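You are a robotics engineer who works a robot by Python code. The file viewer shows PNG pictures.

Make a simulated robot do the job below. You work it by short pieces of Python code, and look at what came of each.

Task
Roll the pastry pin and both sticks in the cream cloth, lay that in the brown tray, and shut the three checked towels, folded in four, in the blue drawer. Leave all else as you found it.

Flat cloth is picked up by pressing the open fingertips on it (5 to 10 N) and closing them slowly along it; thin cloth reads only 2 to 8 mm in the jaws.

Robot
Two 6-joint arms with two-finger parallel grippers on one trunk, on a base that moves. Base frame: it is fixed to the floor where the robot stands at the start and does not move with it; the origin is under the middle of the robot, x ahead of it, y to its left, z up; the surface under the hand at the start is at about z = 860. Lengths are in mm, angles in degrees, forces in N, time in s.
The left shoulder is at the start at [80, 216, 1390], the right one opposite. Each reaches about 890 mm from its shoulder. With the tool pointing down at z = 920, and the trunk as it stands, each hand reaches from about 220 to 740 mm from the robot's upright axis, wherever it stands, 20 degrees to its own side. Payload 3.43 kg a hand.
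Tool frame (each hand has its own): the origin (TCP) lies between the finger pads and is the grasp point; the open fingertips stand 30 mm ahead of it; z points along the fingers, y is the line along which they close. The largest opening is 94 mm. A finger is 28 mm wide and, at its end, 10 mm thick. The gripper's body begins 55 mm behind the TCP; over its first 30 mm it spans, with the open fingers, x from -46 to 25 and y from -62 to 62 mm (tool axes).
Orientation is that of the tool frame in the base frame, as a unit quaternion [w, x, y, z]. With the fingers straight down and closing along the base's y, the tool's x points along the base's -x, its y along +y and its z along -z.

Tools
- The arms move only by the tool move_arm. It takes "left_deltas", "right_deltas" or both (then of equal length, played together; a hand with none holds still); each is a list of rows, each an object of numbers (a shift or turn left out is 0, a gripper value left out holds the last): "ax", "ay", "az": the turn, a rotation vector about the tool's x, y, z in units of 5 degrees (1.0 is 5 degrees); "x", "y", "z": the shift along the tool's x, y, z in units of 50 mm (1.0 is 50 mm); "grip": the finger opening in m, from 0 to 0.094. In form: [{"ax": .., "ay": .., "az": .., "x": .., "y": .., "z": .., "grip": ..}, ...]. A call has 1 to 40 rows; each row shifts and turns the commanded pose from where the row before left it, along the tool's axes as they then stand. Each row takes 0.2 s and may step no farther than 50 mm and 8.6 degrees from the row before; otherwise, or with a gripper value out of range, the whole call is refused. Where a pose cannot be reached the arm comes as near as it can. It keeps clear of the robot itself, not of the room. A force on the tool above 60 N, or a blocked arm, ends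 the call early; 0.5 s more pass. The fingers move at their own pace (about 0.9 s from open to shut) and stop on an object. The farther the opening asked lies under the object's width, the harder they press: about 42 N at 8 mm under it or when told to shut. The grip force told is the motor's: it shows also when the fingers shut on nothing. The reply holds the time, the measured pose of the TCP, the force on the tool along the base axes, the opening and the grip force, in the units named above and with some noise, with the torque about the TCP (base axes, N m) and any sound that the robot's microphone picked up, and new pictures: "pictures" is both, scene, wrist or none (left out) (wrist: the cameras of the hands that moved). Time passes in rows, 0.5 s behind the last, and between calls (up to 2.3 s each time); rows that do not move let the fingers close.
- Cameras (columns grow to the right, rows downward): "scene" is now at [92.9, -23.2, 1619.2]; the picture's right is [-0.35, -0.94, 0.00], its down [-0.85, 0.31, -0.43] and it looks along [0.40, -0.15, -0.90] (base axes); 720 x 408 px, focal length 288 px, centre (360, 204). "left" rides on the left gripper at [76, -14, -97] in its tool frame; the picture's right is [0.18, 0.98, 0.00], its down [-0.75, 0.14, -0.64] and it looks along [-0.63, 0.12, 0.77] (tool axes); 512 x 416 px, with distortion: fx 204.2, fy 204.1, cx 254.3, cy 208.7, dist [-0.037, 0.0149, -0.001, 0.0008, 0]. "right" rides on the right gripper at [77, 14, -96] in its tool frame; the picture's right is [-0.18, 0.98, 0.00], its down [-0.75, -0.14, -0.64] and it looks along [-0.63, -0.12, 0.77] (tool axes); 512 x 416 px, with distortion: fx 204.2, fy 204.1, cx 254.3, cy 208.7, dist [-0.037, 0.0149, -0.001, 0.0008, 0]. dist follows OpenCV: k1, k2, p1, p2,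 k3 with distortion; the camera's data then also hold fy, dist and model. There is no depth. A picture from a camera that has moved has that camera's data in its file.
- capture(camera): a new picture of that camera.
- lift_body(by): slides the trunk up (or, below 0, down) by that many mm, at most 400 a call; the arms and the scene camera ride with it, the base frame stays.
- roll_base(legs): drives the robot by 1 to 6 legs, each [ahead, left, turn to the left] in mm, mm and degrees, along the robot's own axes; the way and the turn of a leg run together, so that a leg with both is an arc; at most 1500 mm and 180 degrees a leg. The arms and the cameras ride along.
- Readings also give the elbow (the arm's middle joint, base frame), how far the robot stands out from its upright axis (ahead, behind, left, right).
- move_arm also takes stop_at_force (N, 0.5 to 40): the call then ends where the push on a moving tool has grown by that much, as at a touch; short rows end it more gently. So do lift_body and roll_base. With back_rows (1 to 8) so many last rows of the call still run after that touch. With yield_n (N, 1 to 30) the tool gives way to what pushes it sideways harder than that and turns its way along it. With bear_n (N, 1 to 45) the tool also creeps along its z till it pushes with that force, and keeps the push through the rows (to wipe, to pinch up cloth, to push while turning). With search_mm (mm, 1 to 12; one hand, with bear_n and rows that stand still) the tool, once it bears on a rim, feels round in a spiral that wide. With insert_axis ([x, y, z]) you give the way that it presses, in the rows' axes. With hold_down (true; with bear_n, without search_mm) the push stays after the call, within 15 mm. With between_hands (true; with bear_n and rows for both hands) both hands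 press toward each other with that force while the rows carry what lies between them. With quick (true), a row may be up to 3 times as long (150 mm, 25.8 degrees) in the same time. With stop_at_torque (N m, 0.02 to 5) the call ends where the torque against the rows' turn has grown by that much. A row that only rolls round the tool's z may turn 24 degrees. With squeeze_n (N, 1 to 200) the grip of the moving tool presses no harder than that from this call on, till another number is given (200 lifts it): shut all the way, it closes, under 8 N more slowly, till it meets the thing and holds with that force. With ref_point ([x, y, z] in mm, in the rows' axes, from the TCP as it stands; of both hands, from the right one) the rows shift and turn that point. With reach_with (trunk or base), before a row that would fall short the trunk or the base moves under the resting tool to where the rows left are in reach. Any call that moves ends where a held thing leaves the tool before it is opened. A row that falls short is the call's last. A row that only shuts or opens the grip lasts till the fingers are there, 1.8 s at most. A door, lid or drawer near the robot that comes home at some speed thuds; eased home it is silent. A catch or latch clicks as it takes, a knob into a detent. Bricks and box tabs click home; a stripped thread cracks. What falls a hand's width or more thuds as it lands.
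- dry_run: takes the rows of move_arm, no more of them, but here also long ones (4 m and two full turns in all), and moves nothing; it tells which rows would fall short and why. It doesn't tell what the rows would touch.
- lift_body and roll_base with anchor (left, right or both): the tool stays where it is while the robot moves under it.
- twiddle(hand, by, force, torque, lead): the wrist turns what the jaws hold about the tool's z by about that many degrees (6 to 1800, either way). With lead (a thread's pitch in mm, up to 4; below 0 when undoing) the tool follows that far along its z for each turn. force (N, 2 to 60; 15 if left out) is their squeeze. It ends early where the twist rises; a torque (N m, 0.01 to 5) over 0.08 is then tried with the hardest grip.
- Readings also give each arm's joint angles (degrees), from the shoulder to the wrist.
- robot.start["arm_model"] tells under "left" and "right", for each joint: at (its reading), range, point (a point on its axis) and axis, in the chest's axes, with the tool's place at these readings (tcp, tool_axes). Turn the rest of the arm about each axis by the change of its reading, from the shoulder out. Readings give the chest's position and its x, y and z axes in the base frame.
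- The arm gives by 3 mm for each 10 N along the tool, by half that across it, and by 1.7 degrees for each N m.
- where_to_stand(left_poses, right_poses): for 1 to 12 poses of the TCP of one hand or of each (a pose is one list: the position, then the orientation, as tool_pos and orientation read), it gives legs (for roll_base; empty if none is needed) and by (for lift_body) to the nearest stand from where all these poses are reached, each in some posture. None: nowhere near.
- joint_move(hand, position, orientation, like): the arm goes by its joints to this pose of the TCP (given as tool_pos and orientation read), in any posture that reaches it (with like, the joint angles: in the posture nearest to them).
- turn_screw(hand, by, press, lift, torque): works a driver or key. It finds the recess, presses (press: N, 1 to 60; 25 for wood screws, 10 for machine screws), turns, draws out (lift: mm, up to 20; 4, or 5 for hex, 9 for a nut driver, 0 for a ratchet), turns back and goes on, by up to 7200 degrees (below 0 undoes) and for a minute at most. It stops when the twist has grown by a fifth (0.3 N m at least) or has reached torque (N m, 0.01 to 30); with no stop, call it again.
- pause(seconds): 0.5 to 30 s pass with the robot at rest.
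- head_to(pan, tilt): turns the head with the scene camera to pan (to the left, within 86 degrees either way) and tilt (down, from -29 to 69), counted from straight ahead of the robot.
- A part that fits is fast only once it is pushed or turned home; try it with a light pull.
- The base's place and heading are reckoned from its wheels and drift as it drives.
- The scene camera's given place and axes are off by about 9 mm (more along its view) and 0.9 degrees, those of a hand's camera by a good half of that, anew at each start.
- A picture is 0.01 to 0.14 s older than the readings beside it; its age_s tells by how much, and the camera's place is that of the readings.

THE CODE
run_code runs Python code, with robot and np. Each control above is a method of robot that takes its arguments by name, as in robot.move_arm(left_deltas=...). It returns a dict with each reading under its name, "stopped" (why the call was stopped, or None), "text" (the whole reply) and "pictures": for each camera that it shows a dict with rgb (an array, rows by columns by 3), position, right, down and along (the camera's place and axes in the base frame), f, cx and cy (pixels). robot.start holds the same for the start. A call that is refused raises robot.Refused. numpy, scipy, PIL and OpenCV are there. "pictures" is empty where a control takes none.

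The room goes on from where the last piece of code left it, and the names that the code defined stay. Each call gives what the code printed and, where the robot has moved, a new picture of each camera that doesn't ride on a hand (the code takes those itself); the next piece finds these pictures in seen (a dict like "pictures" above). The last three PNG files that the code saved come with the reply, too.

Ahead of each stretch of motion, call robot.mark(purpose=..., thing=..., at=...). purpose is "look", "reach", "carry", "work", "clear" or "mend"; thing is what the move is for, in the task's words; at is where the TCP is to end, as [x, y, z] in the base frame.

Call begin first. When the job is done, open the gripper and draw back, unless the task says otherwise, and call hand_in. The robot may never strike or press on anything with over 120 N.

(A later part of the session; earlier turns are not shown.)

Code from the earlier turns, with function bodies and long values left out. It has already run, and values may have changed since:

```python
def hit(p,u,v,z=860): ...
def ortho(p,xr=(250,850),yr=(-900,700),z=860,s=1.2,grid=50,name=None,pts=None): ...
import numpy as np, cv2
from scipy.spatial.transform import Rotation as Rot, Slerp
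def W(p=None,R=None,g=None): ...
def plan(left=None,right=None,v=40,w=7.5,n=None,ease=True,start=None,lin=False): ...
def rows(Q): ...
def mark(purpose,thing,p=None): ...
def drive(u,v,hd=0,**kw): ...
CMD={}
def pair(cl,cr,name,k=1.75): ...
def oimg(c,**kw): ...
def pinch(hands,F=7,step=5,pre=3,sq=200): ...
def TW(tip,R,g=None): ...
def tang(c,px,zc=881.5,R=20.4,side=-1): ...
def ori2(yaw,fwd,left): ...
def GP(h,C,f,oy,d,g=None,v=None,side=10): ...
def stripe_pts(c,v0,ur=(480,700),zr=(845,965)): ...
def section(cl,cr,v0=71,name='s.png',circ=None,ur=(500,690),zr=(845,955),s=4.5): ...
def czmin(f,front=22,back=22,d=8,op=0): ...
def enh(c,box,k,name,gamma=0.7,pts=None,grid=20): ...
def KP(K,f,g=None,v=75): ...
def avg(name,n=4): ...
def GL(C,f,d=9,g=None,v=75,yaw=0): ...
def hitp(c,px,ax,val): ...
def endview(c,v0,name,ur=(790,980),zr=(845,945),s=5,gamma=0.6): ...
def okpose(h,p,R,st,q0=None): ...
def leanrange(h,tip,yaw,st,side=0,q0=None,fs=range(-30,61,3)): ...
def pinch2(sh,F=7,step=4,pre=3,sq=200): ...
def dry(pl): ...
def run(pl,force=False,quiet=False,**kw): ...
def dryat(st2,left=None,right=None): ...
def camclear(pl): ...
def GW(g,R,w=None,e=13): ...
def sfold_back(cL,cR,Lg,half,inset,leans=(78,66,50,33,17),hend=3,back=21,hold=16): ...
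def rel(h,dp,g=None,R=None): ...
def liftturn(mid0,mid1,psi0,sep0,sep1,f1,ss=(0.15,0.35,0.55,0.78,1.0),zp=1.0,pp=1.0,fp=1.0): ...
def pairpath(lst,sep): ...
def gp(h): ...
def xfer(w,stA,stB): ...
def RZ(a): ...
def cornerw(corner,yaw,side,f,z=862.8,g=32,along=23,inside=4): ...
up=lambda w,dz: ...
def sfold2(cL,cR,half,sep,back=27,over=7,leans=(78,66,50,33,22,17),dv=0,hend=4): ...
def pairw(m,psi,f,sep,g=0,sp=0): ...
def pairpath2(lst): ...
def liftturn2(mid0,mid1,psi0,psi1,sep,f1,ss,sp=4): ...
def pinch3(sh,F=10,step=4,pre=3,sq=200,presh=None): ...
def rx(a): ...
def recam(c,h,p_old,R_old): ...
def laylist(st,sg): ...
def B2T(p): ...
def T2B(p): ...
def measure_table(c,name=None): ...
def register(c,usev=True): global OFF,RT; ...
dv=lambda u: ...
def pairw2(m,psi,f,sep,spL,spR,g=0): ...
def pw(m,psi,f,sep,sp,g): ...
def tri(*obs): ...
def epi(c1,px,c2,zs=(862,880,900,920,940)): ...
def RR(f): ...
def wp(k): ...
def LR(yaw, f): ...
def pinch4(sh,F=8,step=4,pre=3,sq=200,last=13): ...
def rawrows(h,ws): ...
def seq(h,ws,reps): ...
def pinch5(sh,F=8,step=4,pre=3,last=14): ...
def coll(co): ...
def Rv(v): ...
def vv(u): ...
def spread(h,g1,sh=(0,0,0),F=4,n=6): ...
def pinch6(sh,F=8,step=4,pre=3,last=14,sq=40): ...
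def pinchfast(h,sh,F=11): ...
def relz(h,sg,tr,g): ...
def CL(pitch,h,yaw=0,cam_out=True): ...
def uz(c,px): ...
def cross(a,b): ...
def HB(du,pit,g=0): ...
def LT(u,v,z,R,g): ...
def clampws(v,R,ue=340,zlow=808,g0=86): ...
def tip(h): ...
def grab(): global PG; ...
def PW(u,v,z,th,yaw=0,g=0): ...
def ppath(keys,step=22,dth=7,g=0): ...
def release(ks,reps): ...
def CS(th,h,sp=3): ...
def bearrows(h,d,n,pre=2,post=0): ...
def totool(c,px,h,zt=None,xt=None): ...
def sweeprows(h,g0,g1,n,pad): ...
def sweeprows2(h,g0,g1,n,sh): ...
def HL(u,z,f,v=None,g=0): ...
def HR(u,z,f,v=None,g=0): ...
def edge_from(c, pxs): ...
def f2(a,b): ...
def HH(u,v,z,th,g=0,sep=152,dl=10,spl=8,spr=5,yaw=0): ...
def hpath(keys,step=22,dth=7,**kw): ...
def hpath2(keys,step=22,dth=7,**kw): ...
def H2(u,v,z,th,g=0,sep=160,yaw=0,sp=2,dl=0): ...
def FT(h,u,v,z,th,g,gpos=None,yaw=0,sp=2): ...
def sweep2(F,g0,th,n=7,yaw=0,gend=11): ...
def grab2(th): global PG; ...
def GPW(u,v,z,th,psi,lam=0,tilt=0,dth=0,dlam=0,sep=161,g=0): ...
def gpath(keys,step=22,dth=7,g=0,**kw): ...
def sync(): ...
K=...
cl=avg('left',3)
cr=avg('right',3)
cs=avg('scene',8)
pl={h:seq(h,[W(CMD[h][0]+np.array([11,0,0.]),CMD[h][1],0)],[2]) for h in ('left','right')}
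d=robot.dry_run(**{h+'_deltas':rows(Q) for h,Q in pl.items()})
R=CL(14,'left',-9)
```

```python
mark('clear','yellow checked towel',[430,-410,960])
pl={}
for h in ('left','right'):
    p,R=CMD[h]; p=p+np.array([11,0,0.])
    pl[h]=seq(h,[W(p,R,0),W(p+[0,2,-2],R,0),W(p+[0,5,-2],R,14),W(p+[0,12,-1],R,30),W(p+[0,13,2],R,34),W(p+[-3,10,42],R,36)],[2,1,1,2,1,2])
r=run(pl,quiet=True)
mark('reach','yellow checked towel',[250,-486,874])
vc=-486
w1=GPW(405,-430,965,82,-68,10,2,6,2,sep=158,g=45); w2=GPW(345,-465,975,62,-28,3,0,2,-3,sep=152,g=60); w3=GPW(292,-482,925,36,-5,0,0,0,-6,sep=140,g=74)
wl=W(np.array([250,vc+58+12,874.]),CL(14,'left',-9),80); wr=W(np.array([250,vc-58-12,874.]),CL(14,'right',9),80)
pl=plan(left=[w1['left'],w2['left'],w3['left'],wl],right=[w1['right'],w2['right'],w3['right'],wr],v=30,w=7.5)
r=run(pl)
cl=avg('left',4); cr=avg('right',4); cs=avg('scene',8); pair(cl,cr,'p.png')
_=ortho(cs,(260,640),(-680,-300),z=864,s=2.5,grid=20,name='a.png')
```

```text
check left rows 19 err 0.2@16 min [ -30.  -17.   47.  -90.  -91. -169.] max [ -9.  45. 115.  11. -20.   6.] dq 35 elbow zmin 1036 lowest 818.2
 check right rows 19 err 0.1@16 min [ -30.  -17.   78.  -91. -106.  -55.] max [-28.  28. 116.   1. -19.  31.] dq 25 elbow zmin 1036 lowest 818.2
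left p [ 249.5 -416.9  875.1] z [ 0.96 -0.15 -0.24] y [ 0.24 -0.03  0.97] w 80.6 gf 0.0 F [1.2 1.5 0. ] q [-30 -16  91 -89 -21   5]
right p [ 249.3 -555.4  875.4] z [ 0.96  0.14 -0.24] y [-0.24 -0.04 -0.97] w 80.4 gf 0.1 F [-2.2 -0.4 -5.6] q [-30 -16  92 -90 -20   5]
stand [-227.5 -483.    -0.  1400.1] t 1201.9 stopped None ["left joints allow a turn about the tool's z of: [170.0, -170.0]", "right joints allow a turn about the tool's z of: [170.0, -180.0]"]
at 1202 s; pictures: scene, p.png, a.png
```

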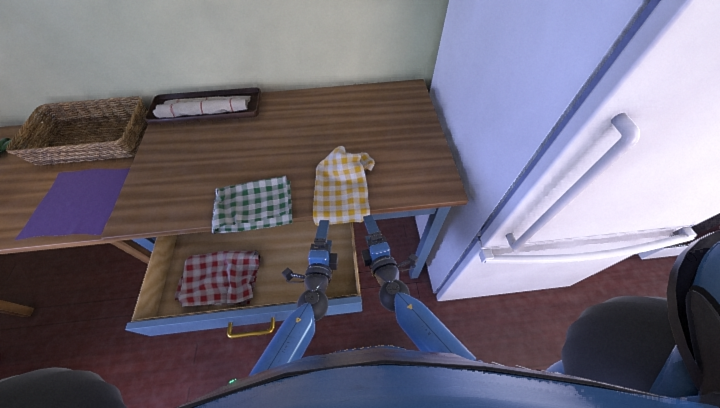

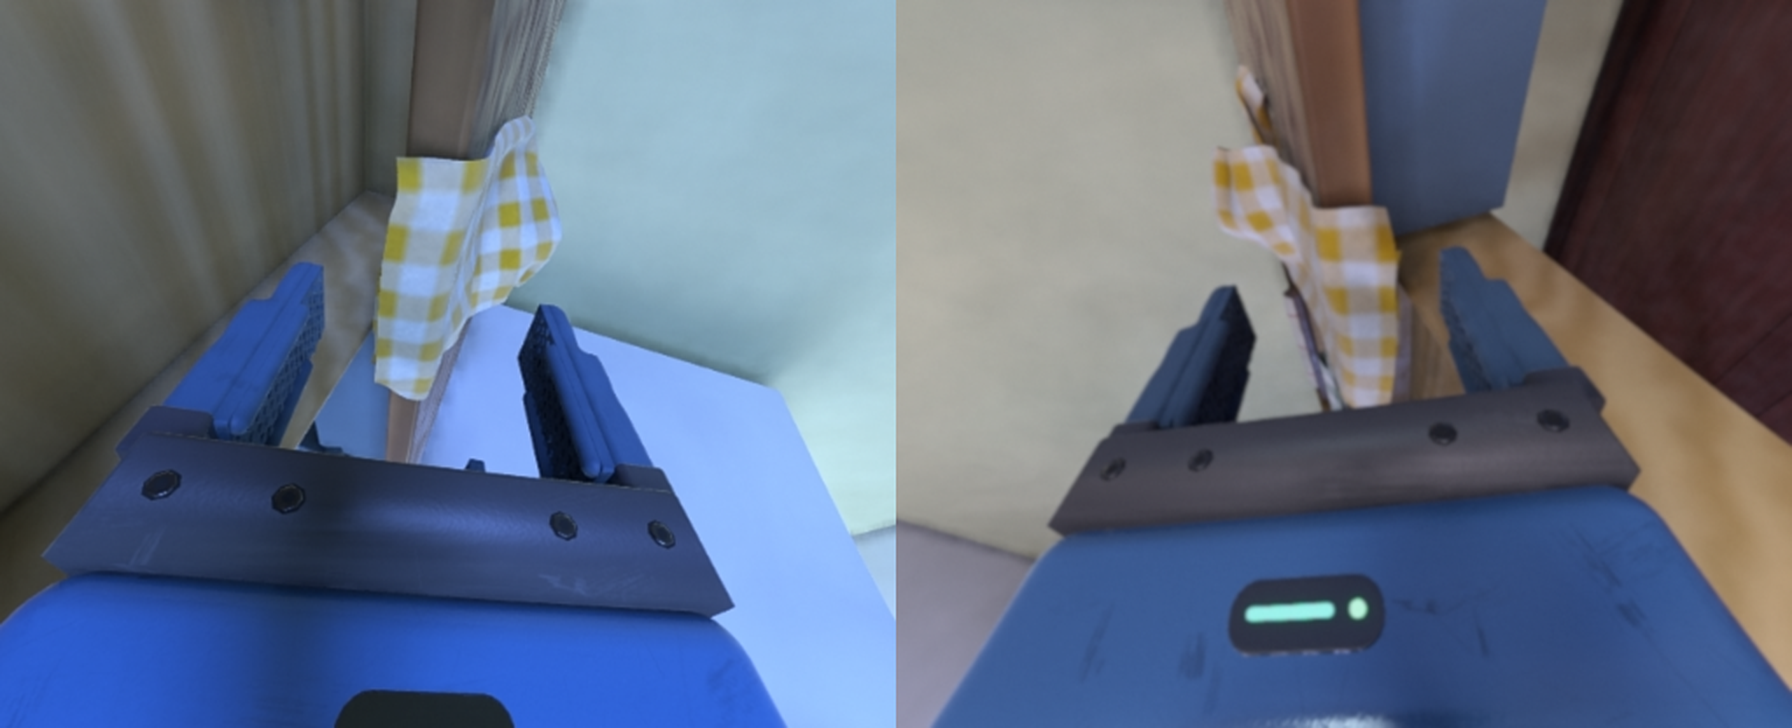

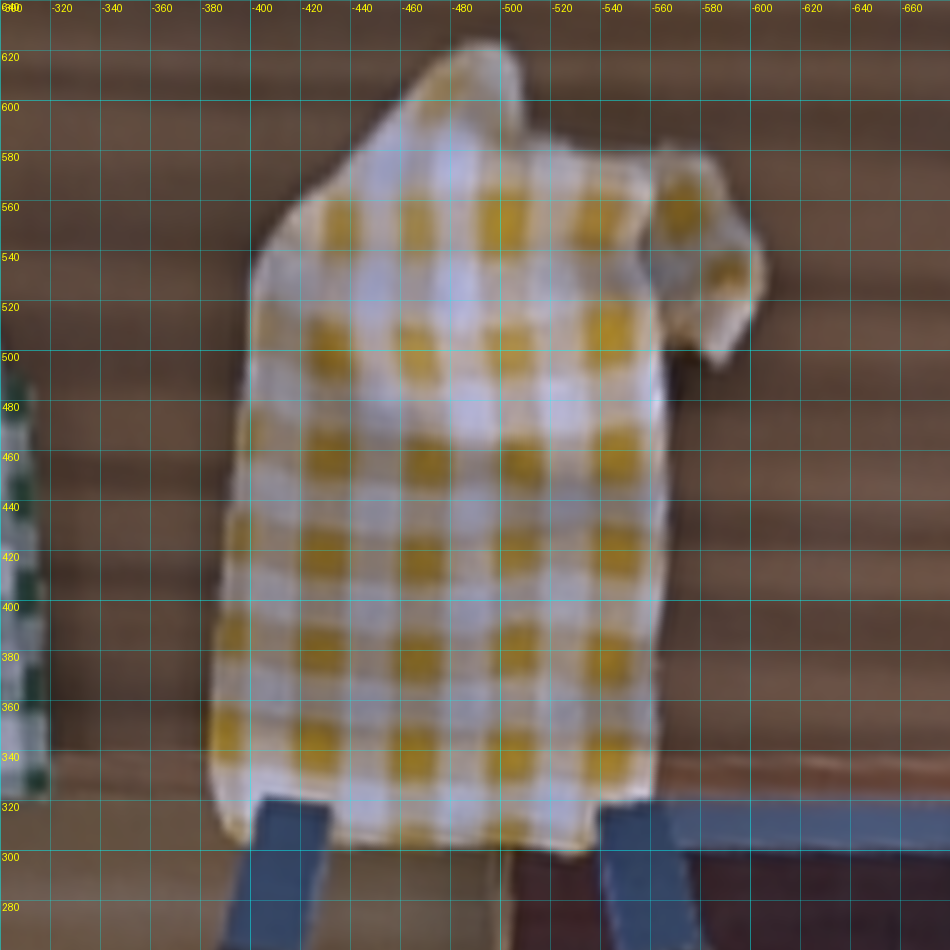

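```python
cl=avg('left',10); cr=avg('right',10)
_=enh(cl,(195,70,295,240),6,'a.png',0.9,grid=10); _=enh(cr,(215,90,315,240),6,'b.png',0.9,grid=10)
_=enh(cs,(300,195,385,240),12,'c.png',0.9,grid=10)
```

```text
at 1202 s; pictures: a.png, b.png, c.png
```

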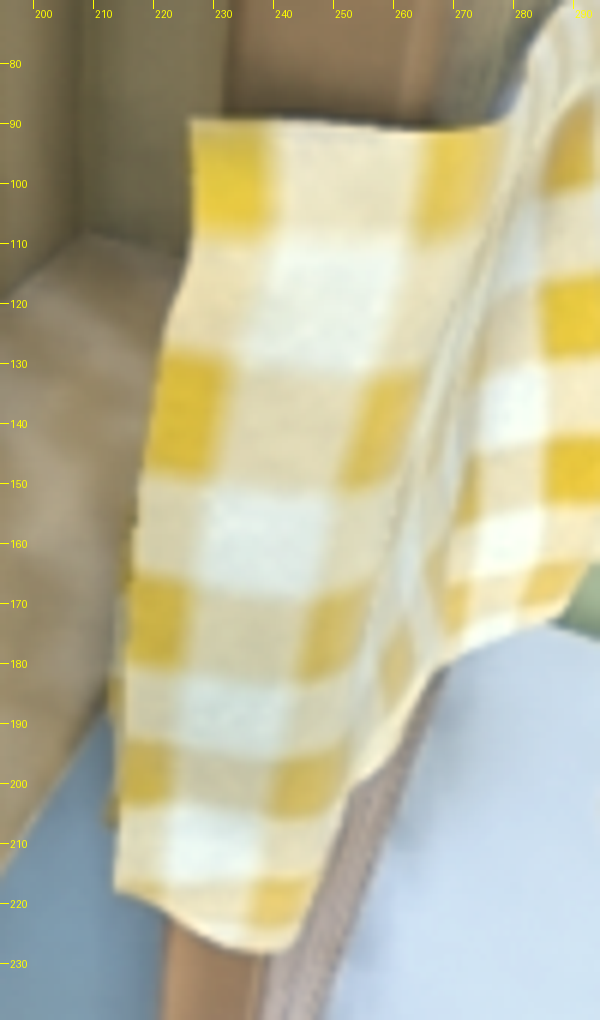

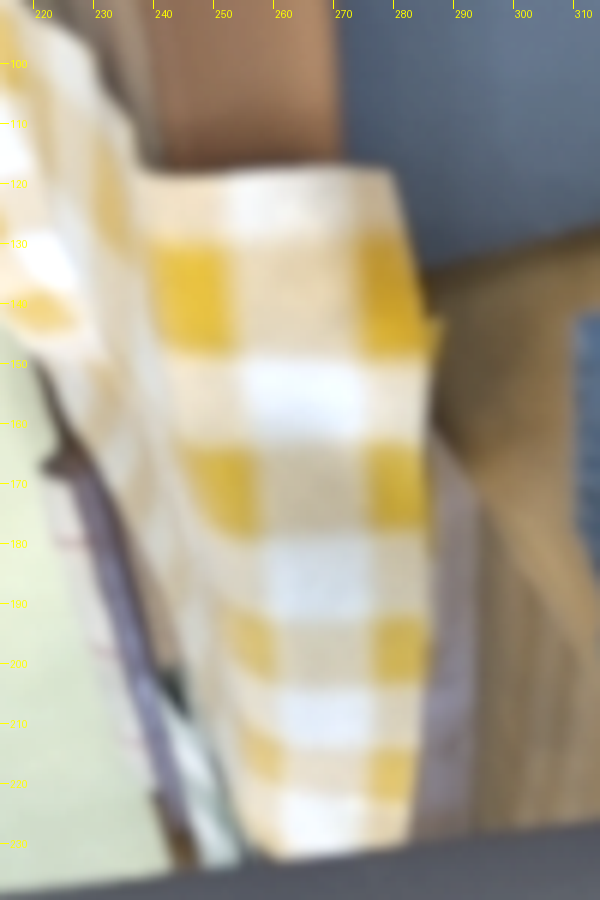

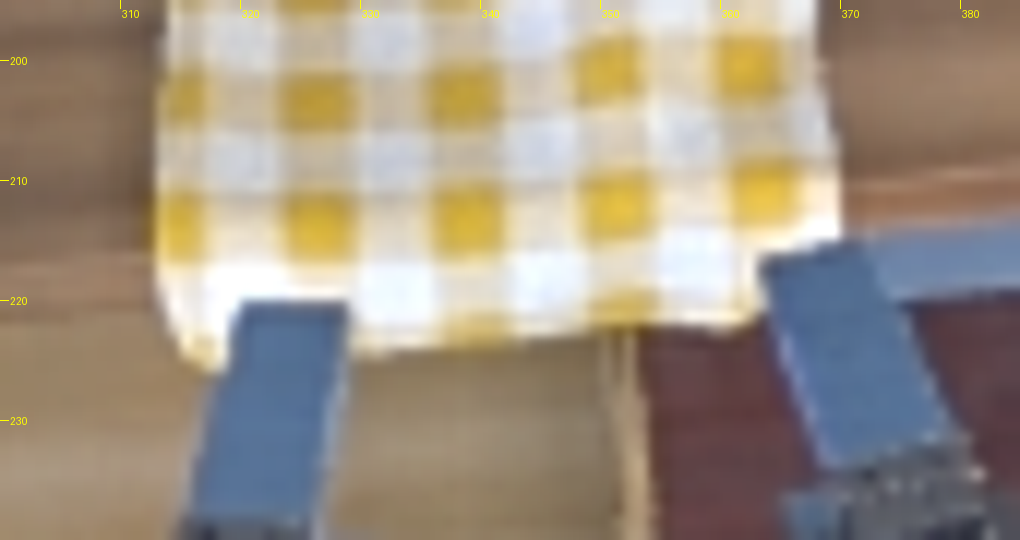

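```python
print('bottom',tri((cr,(288.5,142)),(cl,(212,207))))
print('top',tri((cr,(279.5,117.5)),(cl,(213.5,218))))
print('spine',tri((cl,(226.5,89)),(cs,(316.5,226))))
print('top edge pts',tri((cr,(238,119)),(cl,(243,228))))
# table face: lower edge z=833
for c,px in ((cl,(233.5,70)),(cl,(221.5,235)),(cr,(270,100)),(cr,(269,80))): print(hit(c,*px,833).round(1), c['position'].round())
for px in ((305,215.5),(385,209)): print(hit(cs,*px,860).round())
```

```text
bottom (array([ 333. , -531.2,  819.6]), [0.1, 0.1])
top (array([ 336. , -556. ,  823.6]), [2.8, 2.8])
spine (array([ 320.6, -387.1,  834.4]), [3.2, 3.2])
top edge pts (array([ 339.6, -563.2,  863.5]), [0.3, 0.3])
[ 341.9 -377.4  833. ] [ 173. -330.  889.]
[ 337.4 -595.   833. ] [ 173. -330.  889.]
[ 340.1 -572.1  833. ] [ 160. -642.  886.]
[ 338.4 -588.2  833. ] [ 160. -642.  886.]
[ 346. -358.  860.]
[ 338. -611.  860.]
at 1202 s; pictures: none, as the robot has not moved
```

```python
Rr=CL(14,'right',9); vR=-553
mark('mend','yellow checked towel',[305,vR-5,878])
ws=[LT(300,vR-5,810,Rr,82),LT(347,vR+1,811,Rr,82),LT(347,vR+1,823,Rr,78),LT(335,vR,827,Rr,72),LT(323,vR,834,Rr,64),LT(317,vR,846,Rr,54),LT(319,vR,855,Rr,44)]
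pl={'right':seq('right',ws,[2,3,2,1,1,1,1])}
p,R=CMD['left']; pl['left']=seq('left',[W(p+[-22,6,0],R,80)]*2,[4,7])
r=run(pl,stop_at_force=15)
cl=avg('left',3); cr=avg('right',4); pair(cl,cr,'p.png')
```

```text
check right rows 11 err 0.2@2 min [ -30.  -16.   77. -102.  -21.   -4.] max [-22.  -5.  91. -82. -13.  15.] dq 6 elbow zmin 1036 lowest 800.3
 check left rows 11 err 0.1@4 min [-32. -19.  91. -92. -22.   5.] max [-30. -16.  93. -89. -21.   8.] dq 1 elbow zmin 1042 lowest 818.2
left p [ 228.6 -409.5  874.4] z [ 0.96 -0.15 -0.25] y [ 0.24 -0.04  0.97] w 80.6 gf 0.0 F [ 2.3  0.3 -2.5] q [-32 -19  94 -91 -22   6]
right p [ 294.8 -556.5  882.3] z [ 0.96  0.15 -0.24] y [-0.24 -0.03 -0.97] w 44.4 gf 0.1 F [-0.  -0.1 -6.8] q [-24 -11  88 -83 -15  -3]
stand [-227.5 -483.2   -0.  1400.1] t 1207.7 stopped None ["left joints allow a turn about the tool's z of: [180.0, -160.0]", "right joints allow a turn about the tool's z of: [180.0, -170.0]"]
at 1208 s; pictures: scene, p.png
```

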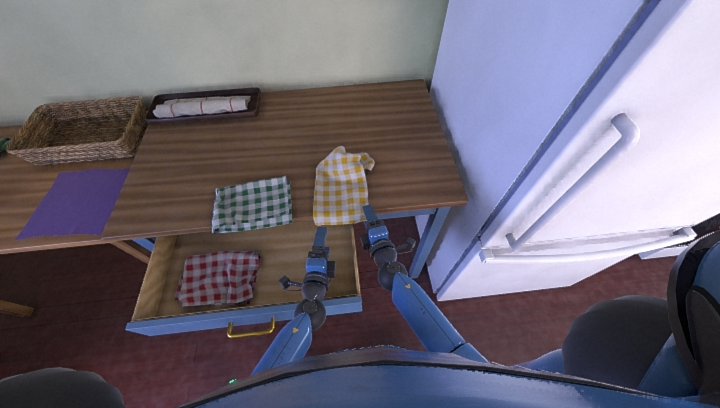

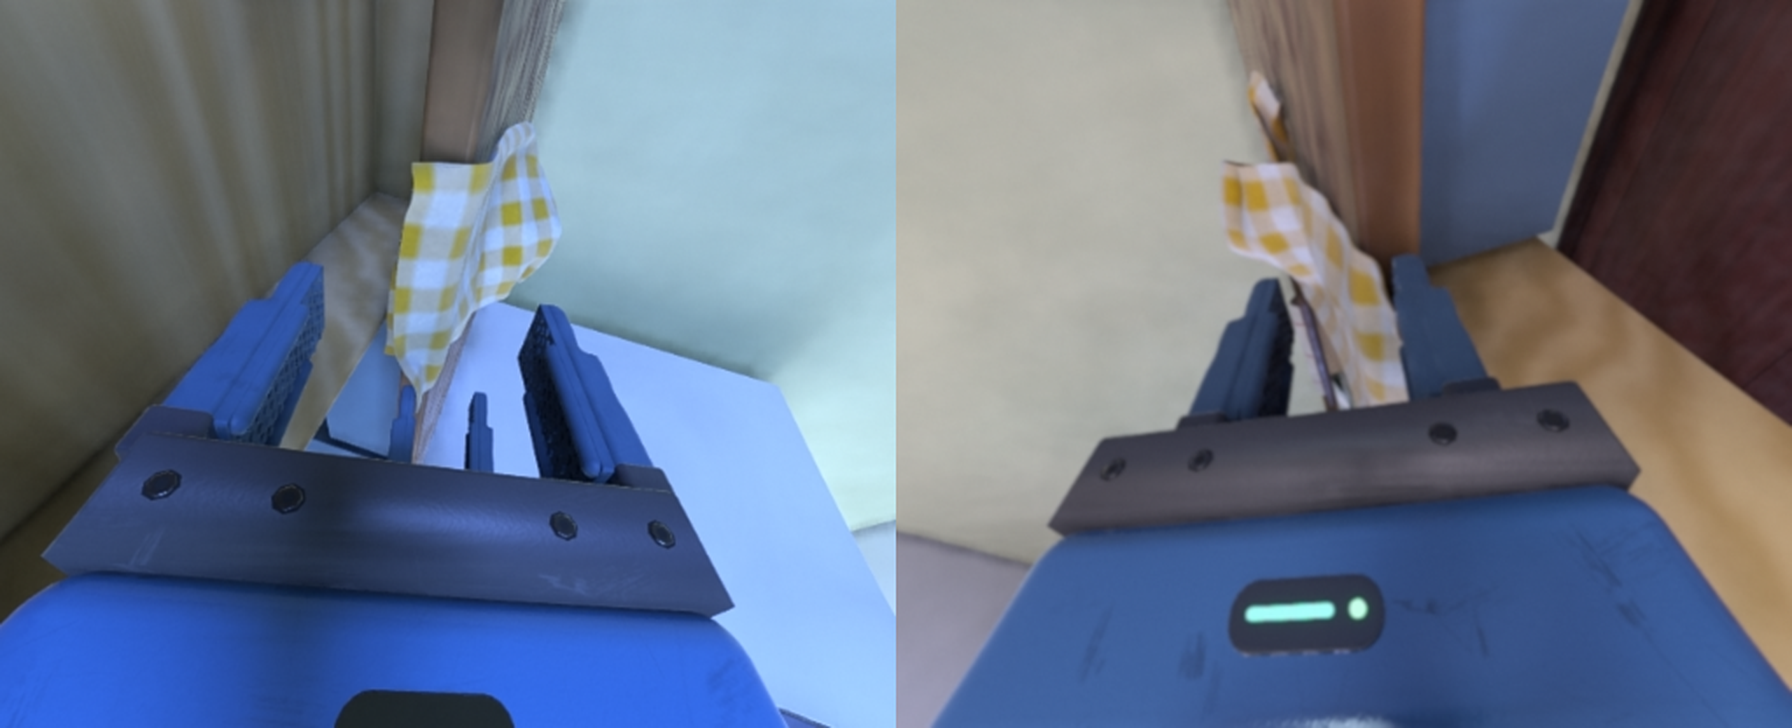

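```python
cr=avg('right',8); cl=avg('left',8)
_=enh(cl,(205,150,295,270),7,'a.png',0.9,grid=10); _=enh(cr,(215,120,325,240),7,'b.png',0.9,grid=10)
cs=avg('scene',8); _=enh(cs,(300,195,385,240),12,'c.png',0.9,grid=10)
```

```text
at 1208 s; pictures: a.png, b.png, c.png
```

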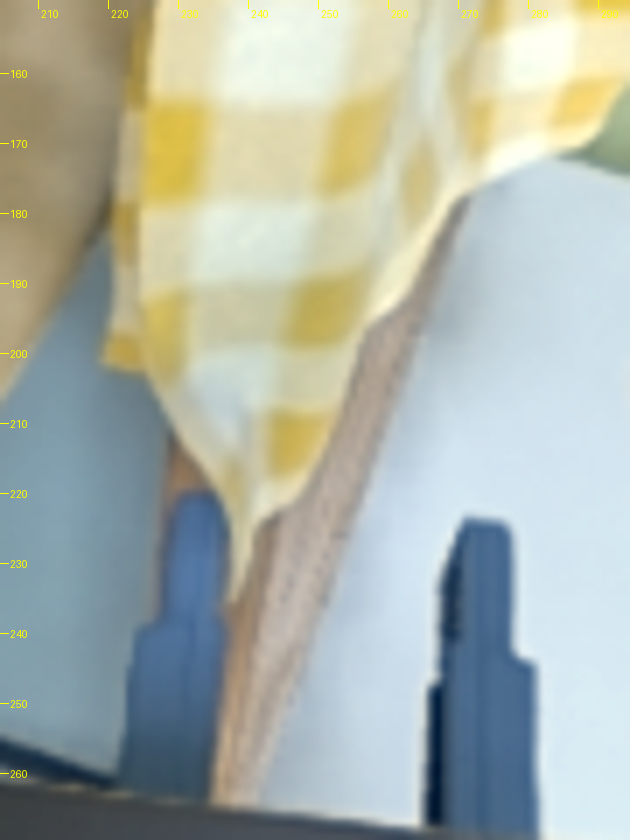

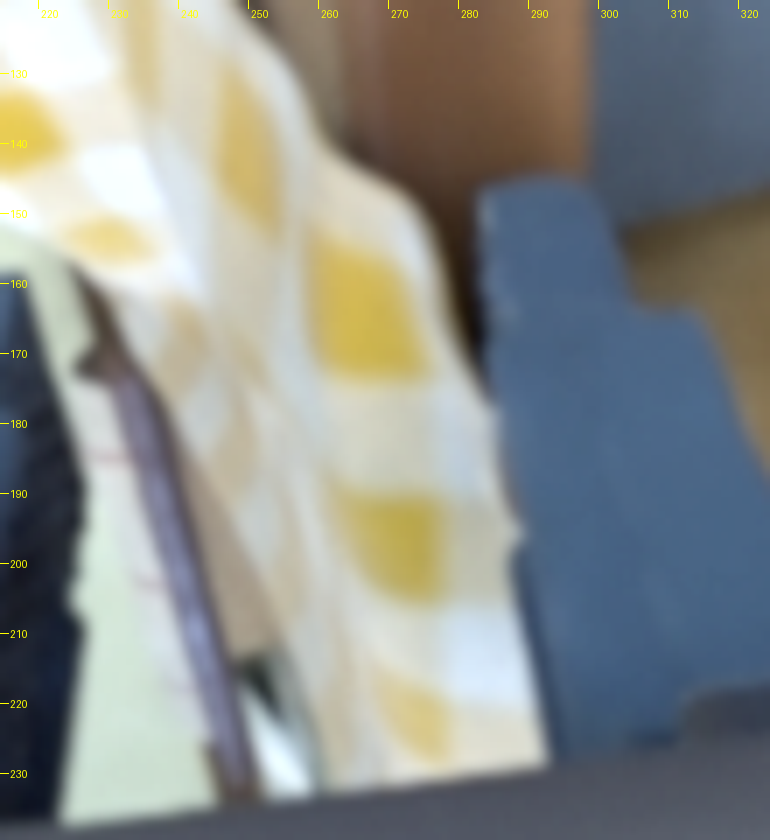

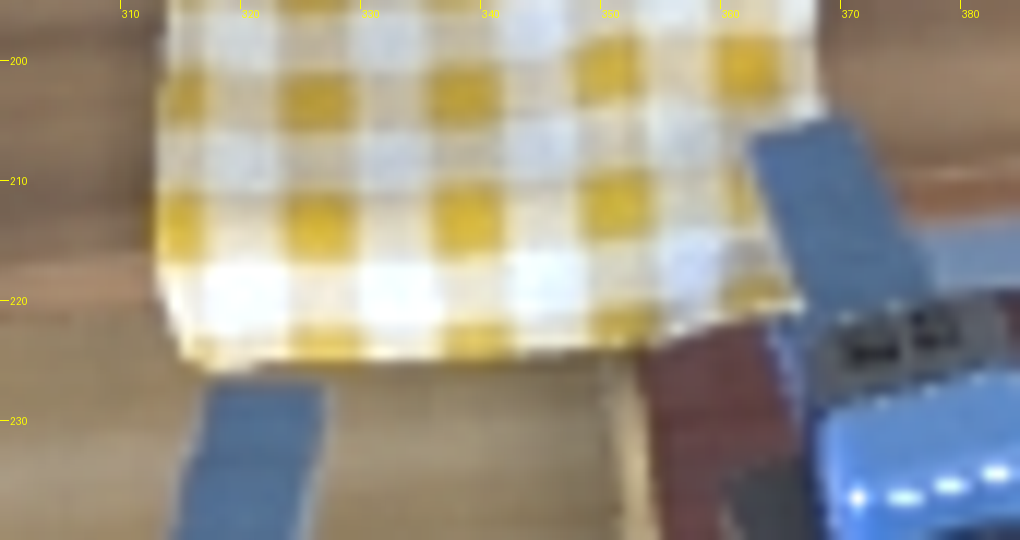

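```python
ws=[LT(329,-548,861,Rr,30),LT(332,-547,867,Rr,14),TW([333,-547,873],Rr,0),TW([333,-547,873],Rr,0)]
r=run({'right':seq('right',ws,[2,1,1,2])})
def RC(v,z,roll,u=333,yaw=9,pitch=14,g=0): return TW([u,v,z],CL(pitch,'right',yaw)@Rot.from_euler('z',roll,degrees=True).as_matrix(),g)
print(np.round(RC(0,0,-30)[1],2))
mark('mend','yellow checked towel',[305,-528,882])
r=run(plan(right=[RC(-541,900,-6),RC(-526,935,-16,u=335)],v=16))
cl=avg('left',3); cr=avg('right',4); pair(cl,cr,'p.png'); cs=avg('scene',6); _=enh(cs,(280,130,410,250),7,'c.png',0.9)
```

```text
check right rows 6 err 0.1@3 min [-24. -11.  86. -84. -15.  -4.] max [-24.  -9.  88. -82. -15.  -3.] dq 1 elbow zmin 1037 lowest 833.4
left p [ 228.7 -409.5  874.4] z [ 0.96 -0.15 -0.25] y [ 0.24 -0.04  0.97] w 80.6 gf 0.1 F [ 2.3  0.4 -2.5] q [-32 -19  94 -91 -22   6]
right p [ 304.4 -552.3  880.3] z [ 0.96  0.15 -0.24] y [-0.24 -0.04 -0.97] w 1.7 gf 42.0 F [-0.  -0.9 -5.9] q [-24  -9  86 -83 -15  -3]
stand [-227.3 -483.1   -0.  1400.1] t 1209.1 stopped None ["right joints allow a turn about the tool's z of: [180.0, -170.0]"]
[[ 0.25 -0.13  0.96]
 [-0.84 -0.53  0.15]
 [ 0.49 -0.84 -0.24]]
 check right rows 6 err 0.1@2 min [-28. -10.  86. -83. -23. -48.] max [-24.  -9.  98. -55. -15.  -3.] dq 10 elbow zmin 1037 lowest 833.5
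left p [ 228.7 -409.5  874.4] z [ 0.96 -0.15 -0.25] y [ 0.24 -0.04  0.97] w 80.6 gf 0.0 F [ 2.3  0.5 -2.5] q [-32 -19  94 -91 -22   6]
right p [ 306.1 -530.2  942.8] z [ 0.96  0.15 -0.24] y [-0.19 -0.31 -0.93] w 1.7 gf 41.4 F [-1.1 -0.4 -7.7] q [-28 -10  98 -55 -23 -48]
stand [-227.4 -483.2   -0.  1400.1] t 1210.7 stopped None ["right joints allow a turn about the tool's z of: [220.0, -120.0]"]
at 1211 s; pictures: scene, p.png, c.png
```

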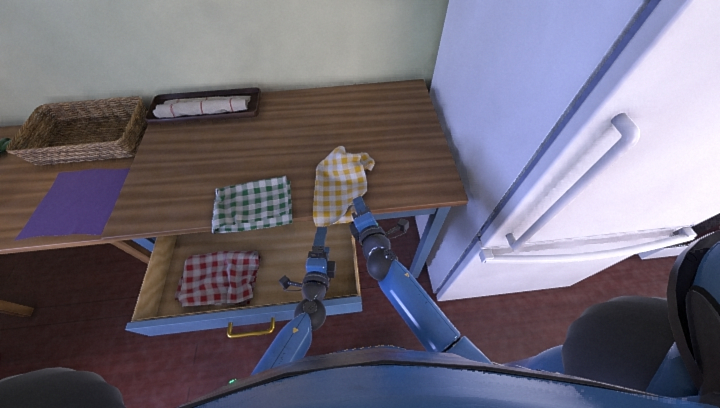

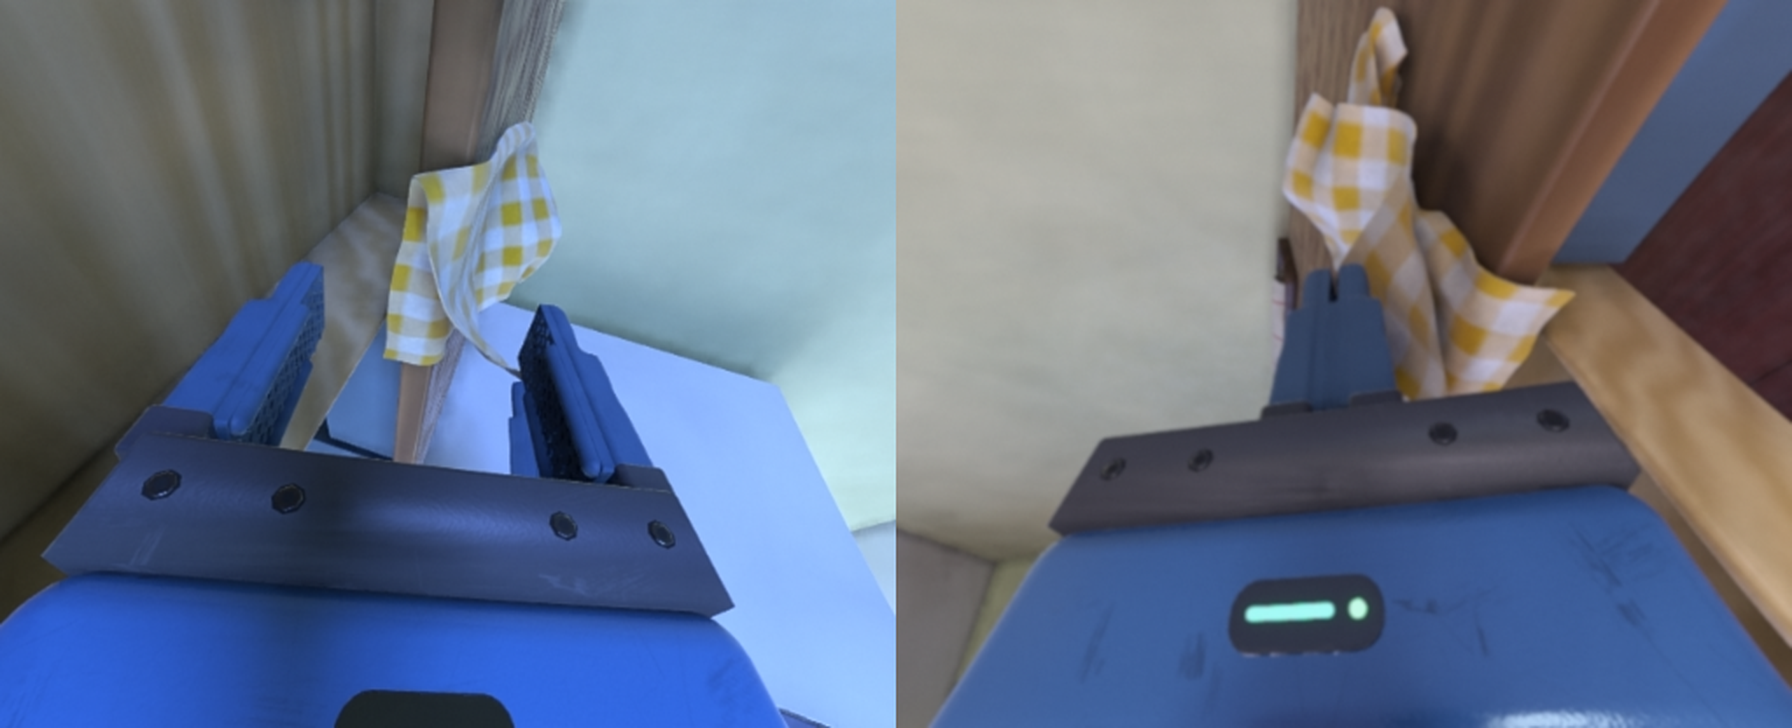

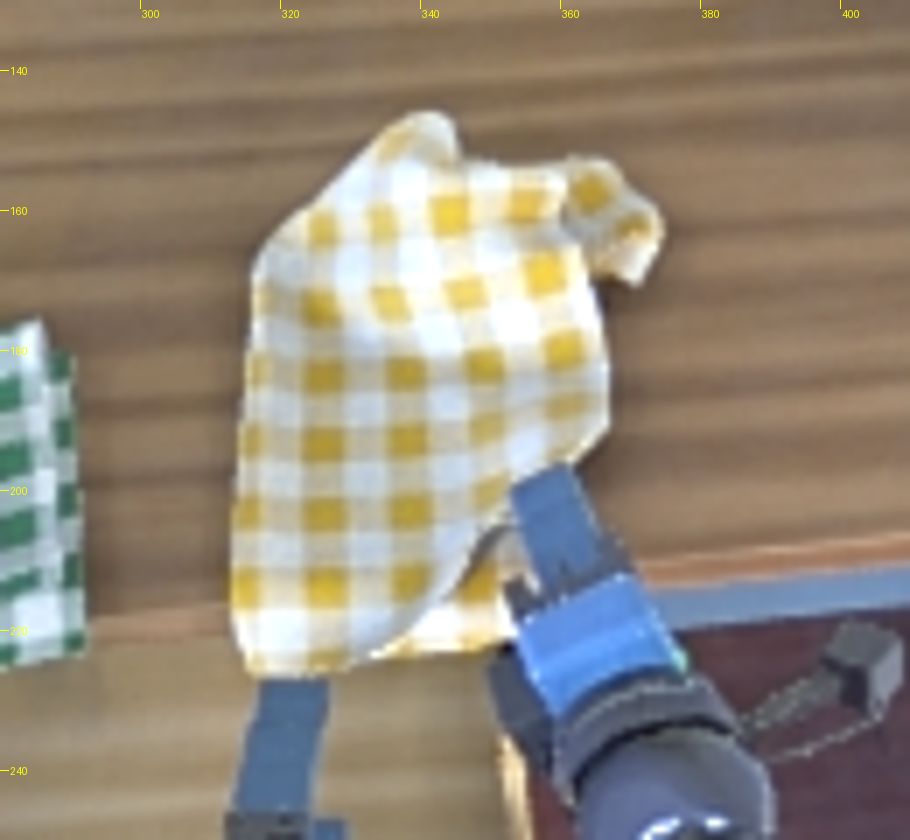

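```python
mark('mend','yellow checked towel',[322,-366,1002])
ws=[RC(-480,988,-35,u=343,yaw=12),RC(-418,1014,-55,u=352,yaw=16),RC(-370,1010,-62,u=354,yaw=19),RC(-356,992,-62,u=348,yaw=20)]
r=run(plan(right=ws,v=16))
cl=avg('left',3); cr=avg('right',4); pair(cl,cr,'p.png'); cs=avg('scene',6); _=enh(cs,(270,130,400,250),7,'c.png',0.9)
```

```text
check right rows 15 err 0.2@13 min [ -43.  -10.   93.  -55.  -34. -109.] max [-28.   5. 105. -40. -23. -48.] dq 7 elbow zmin 1036 lowest 885.9
left p [ 228.7 -409.5  874.4] z [ 0.96 -0.15 -0.25] y [ 0.24 -0.04  0.97] w 80.6 gf 0.0 F [ 2.3  0.5 -2.5] q [-32 -19  94 -91 -22   6]
right p [ 320.5 -365.6  999. ] z [ 0.91  0.33 -0.25] y [ 0.19 -0.87 -0.45] w 1.7 gf 42.3 F [-1.  -0.1 -4.8] q [ -43    5   93  -46  -32 -105]
stand [-227.4 -483.2   -0.  1400.1] t 1214.2 stopped None ["right joints allow a turn about the tool's z of: [270.0, -60.0]"]
at 1214 s; pictures: scene, p.png, c.png
```

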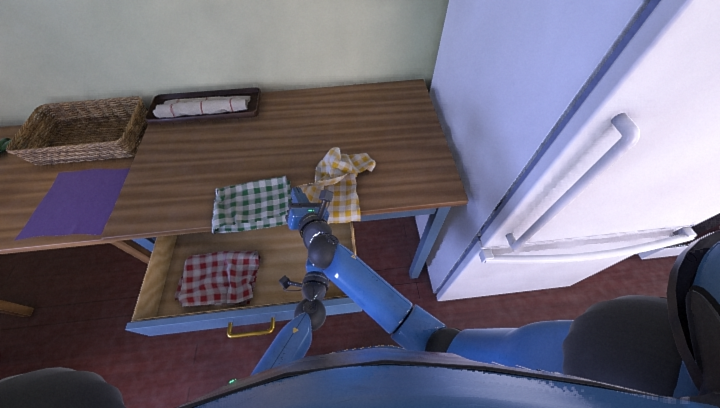

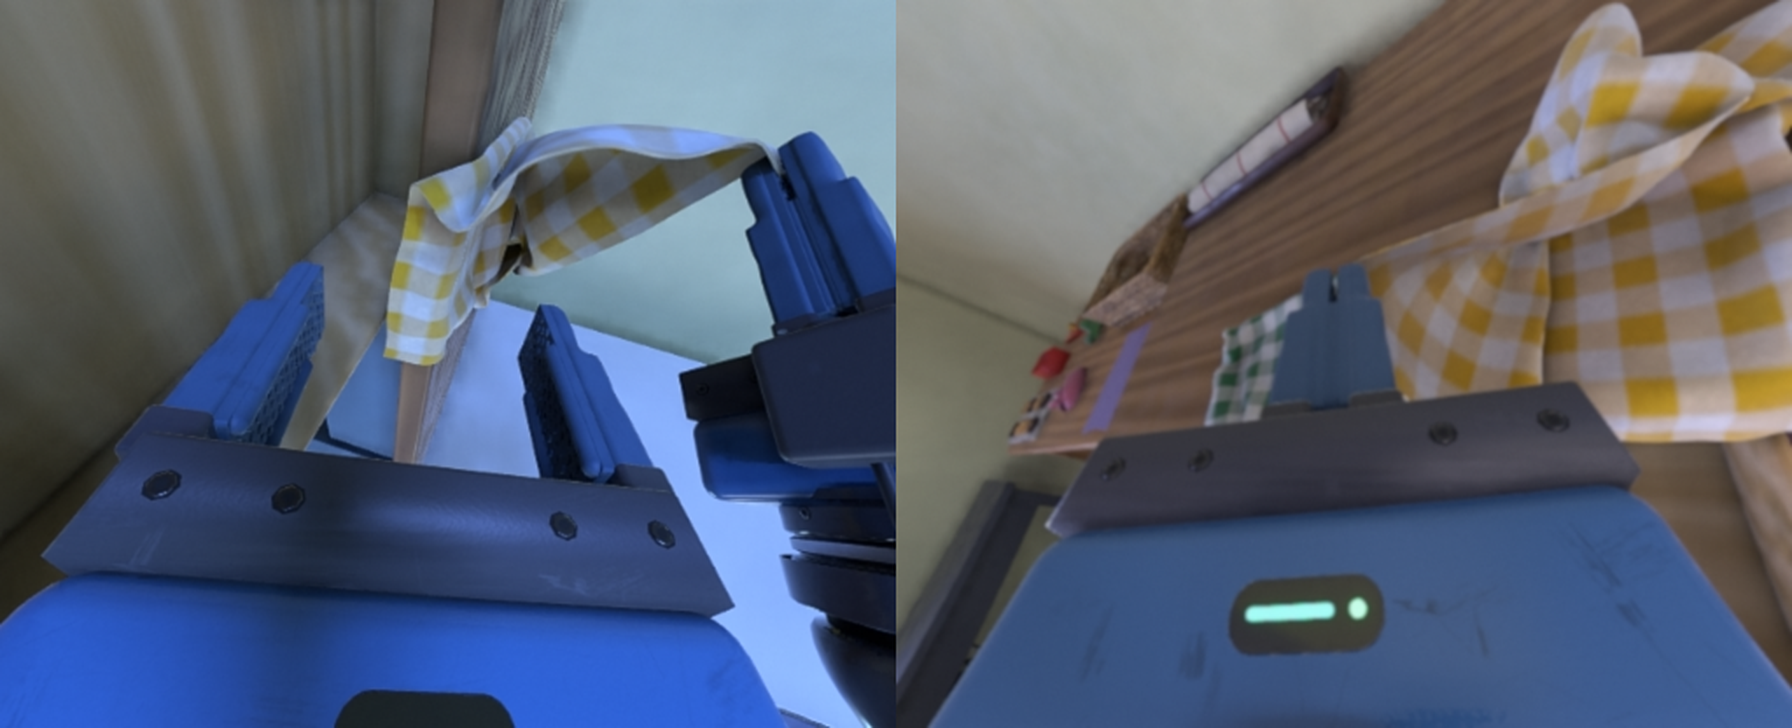

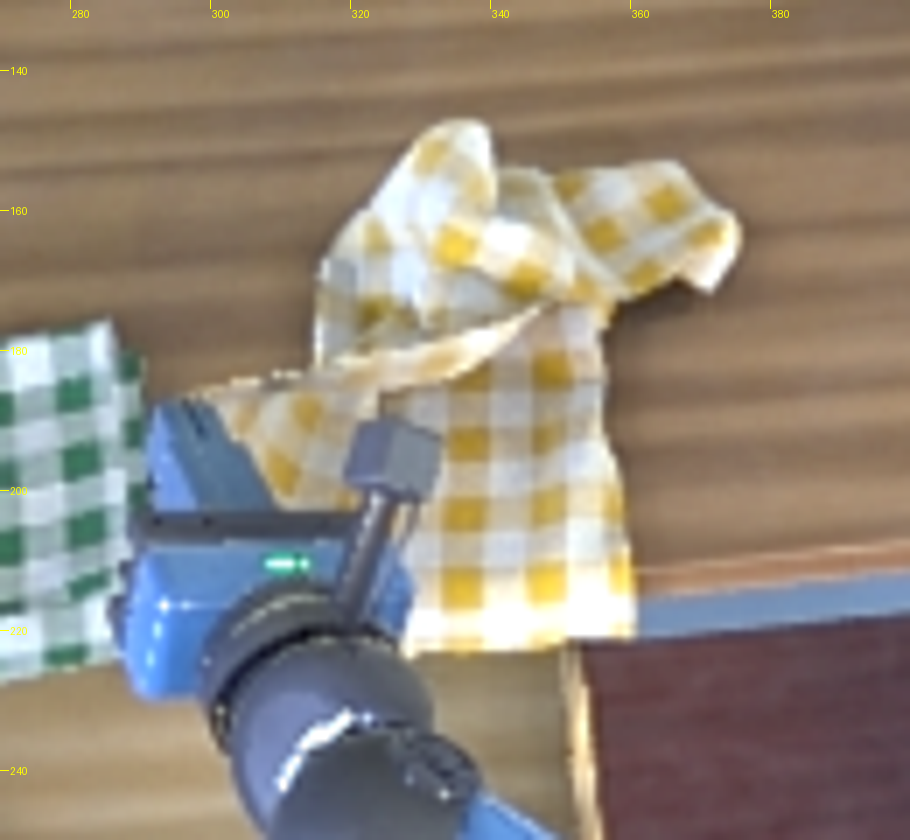

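```python
mark('mend','yellow checked towel',[290,-295,962])
ws=[RC(-322,990,-64,u=332,yaw=23),RC(-296,972,-66,u=322,yaw=25),RC(-282,952,-68,u=318,yaw=26)]
pl=plan(right=ws,v=12)
r=run(pl)
cl=avg('left',3); cr=avg('right',4); pair(cl,cr,'p.png'); cs=avg('scene',6); _=enh(cs,(250,130,400,250),7,'c.png',0.9)
```

```text
check right rows 10 err 0.1@5 min [ -51.    5.   81.  -60.  -32. -105.] max [-43.   9.  93. -46. -28. -95.] dq 2 elbow zmin 1042 lowest 908.6
left p [ 228.8 -409.5  874.3] z [ 0.96 -0.15 -0.25] y [ 0.24 -0.04  0.97] w 80.6 gf 0.0 F [ 2.4  0.4 -2.4] q [-32 -19  94 -91 -22   6]
right p [ 292.2 -294.8  959.3] z [ 0.87  0.43 -0.23] y [ 0.33 -0.87 -0.36] w 1.7 gf 42.0 F [-1.9 -0.7 -4.5] q [-50   9  80 -60 -27 -94]
stand [-227.2 -483.2   -0.  1400.1] t 1216.6 stopped None ["right joints allow a turn about the tool's z of: [260.0, -70.0]"]
at 1217 s; pictures: scene, p.png, c.png
```

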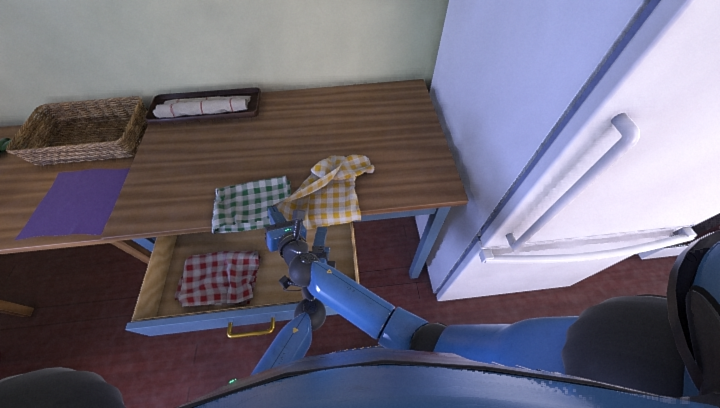

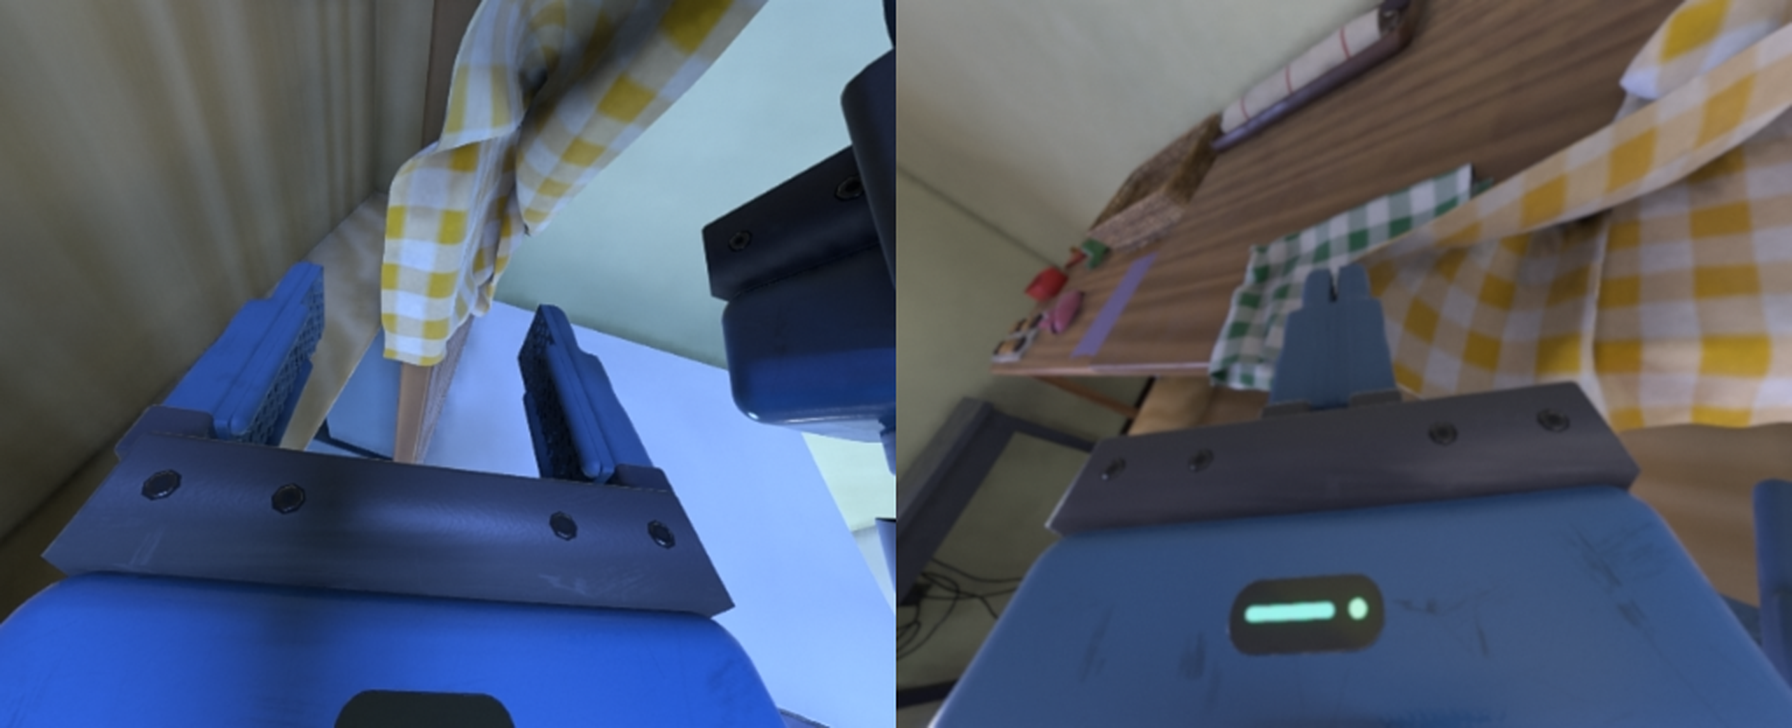

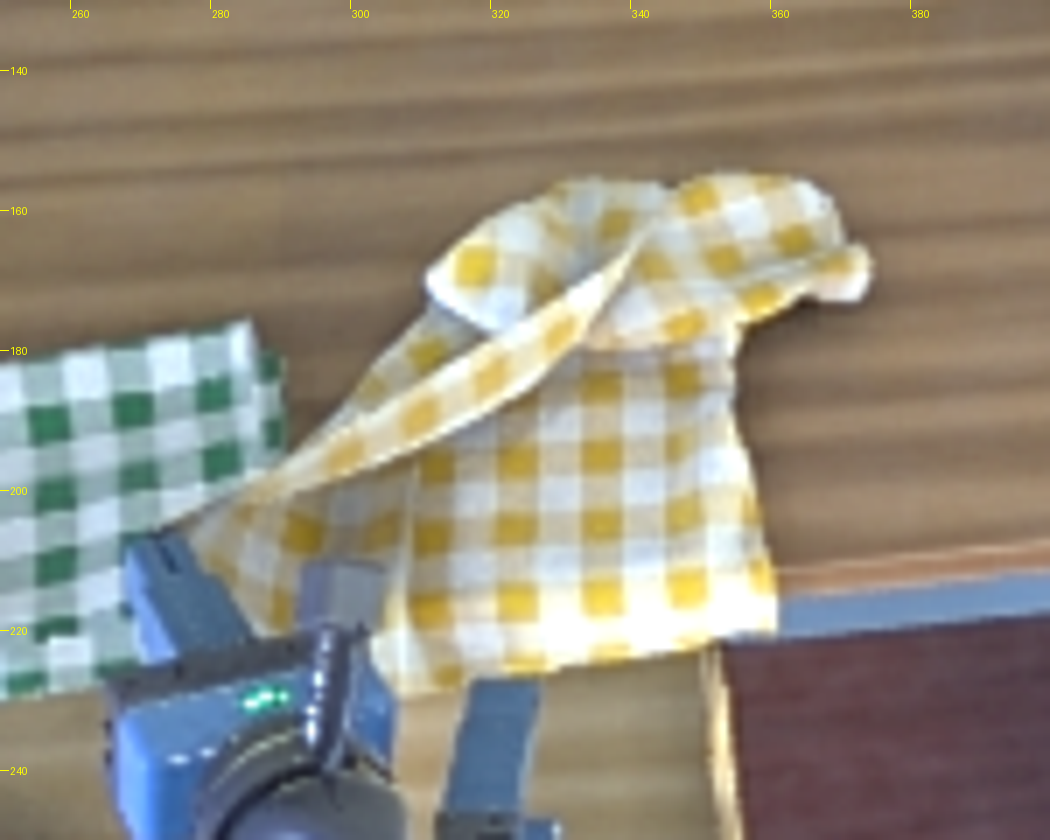

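```python
mark('mend','yellow checked towel',[288,-505,910])
ws=[RC(-320,982,-62,u=322,yaw=23),RC(-378,990,-52,u=325,yaw=19),RC(-442,960,-35,u=322,yaw=14),RC(-498,903,-14,u=316,yaw=10)]
pl=plan(right=ws,v=16)
r=run(pl)
cl=avg('left',3); cr=avg('right',4); pair(cl,cr,'p.png'); cs=avg('scene',6); _=enh(cs,(270,130,400,250),7,'c.png',0.9)
```

```text
check right rows 18 err 0.2@1 min [-50.  -9.  80. -72. -33. -99.] max [-34.   9. 100. -48. -25. -27.] dq 8 elbow zmin 1036 lowest 854.4
left p [ 228.7 -409.5  874.4] z [ 0.96 -0.15 -0.25] y [ 0.24 -0.04  0.97] w 80.6 gf 0.0 F [ 2.2  0.5 -2.5] q [-32 -19  94 -91 -22   6]
right p [ 286.2 -504.   909.8] z [ 0.95  0.16 -0.25] y [-0.2  -0.28 -0.94] w 1.7 gf 41.7 F [-1.7 -0.2 -5.6] q [-34 -10  92 -71 -25 -28]
stand [-227.4 -483.2   -0.  1400.1] t 1220.7 stopped None ["right joints allow a turn about the tool's z of: [200.0, -140.0]"]
at 1221 s; pictures: scene, p.png, c.png
```

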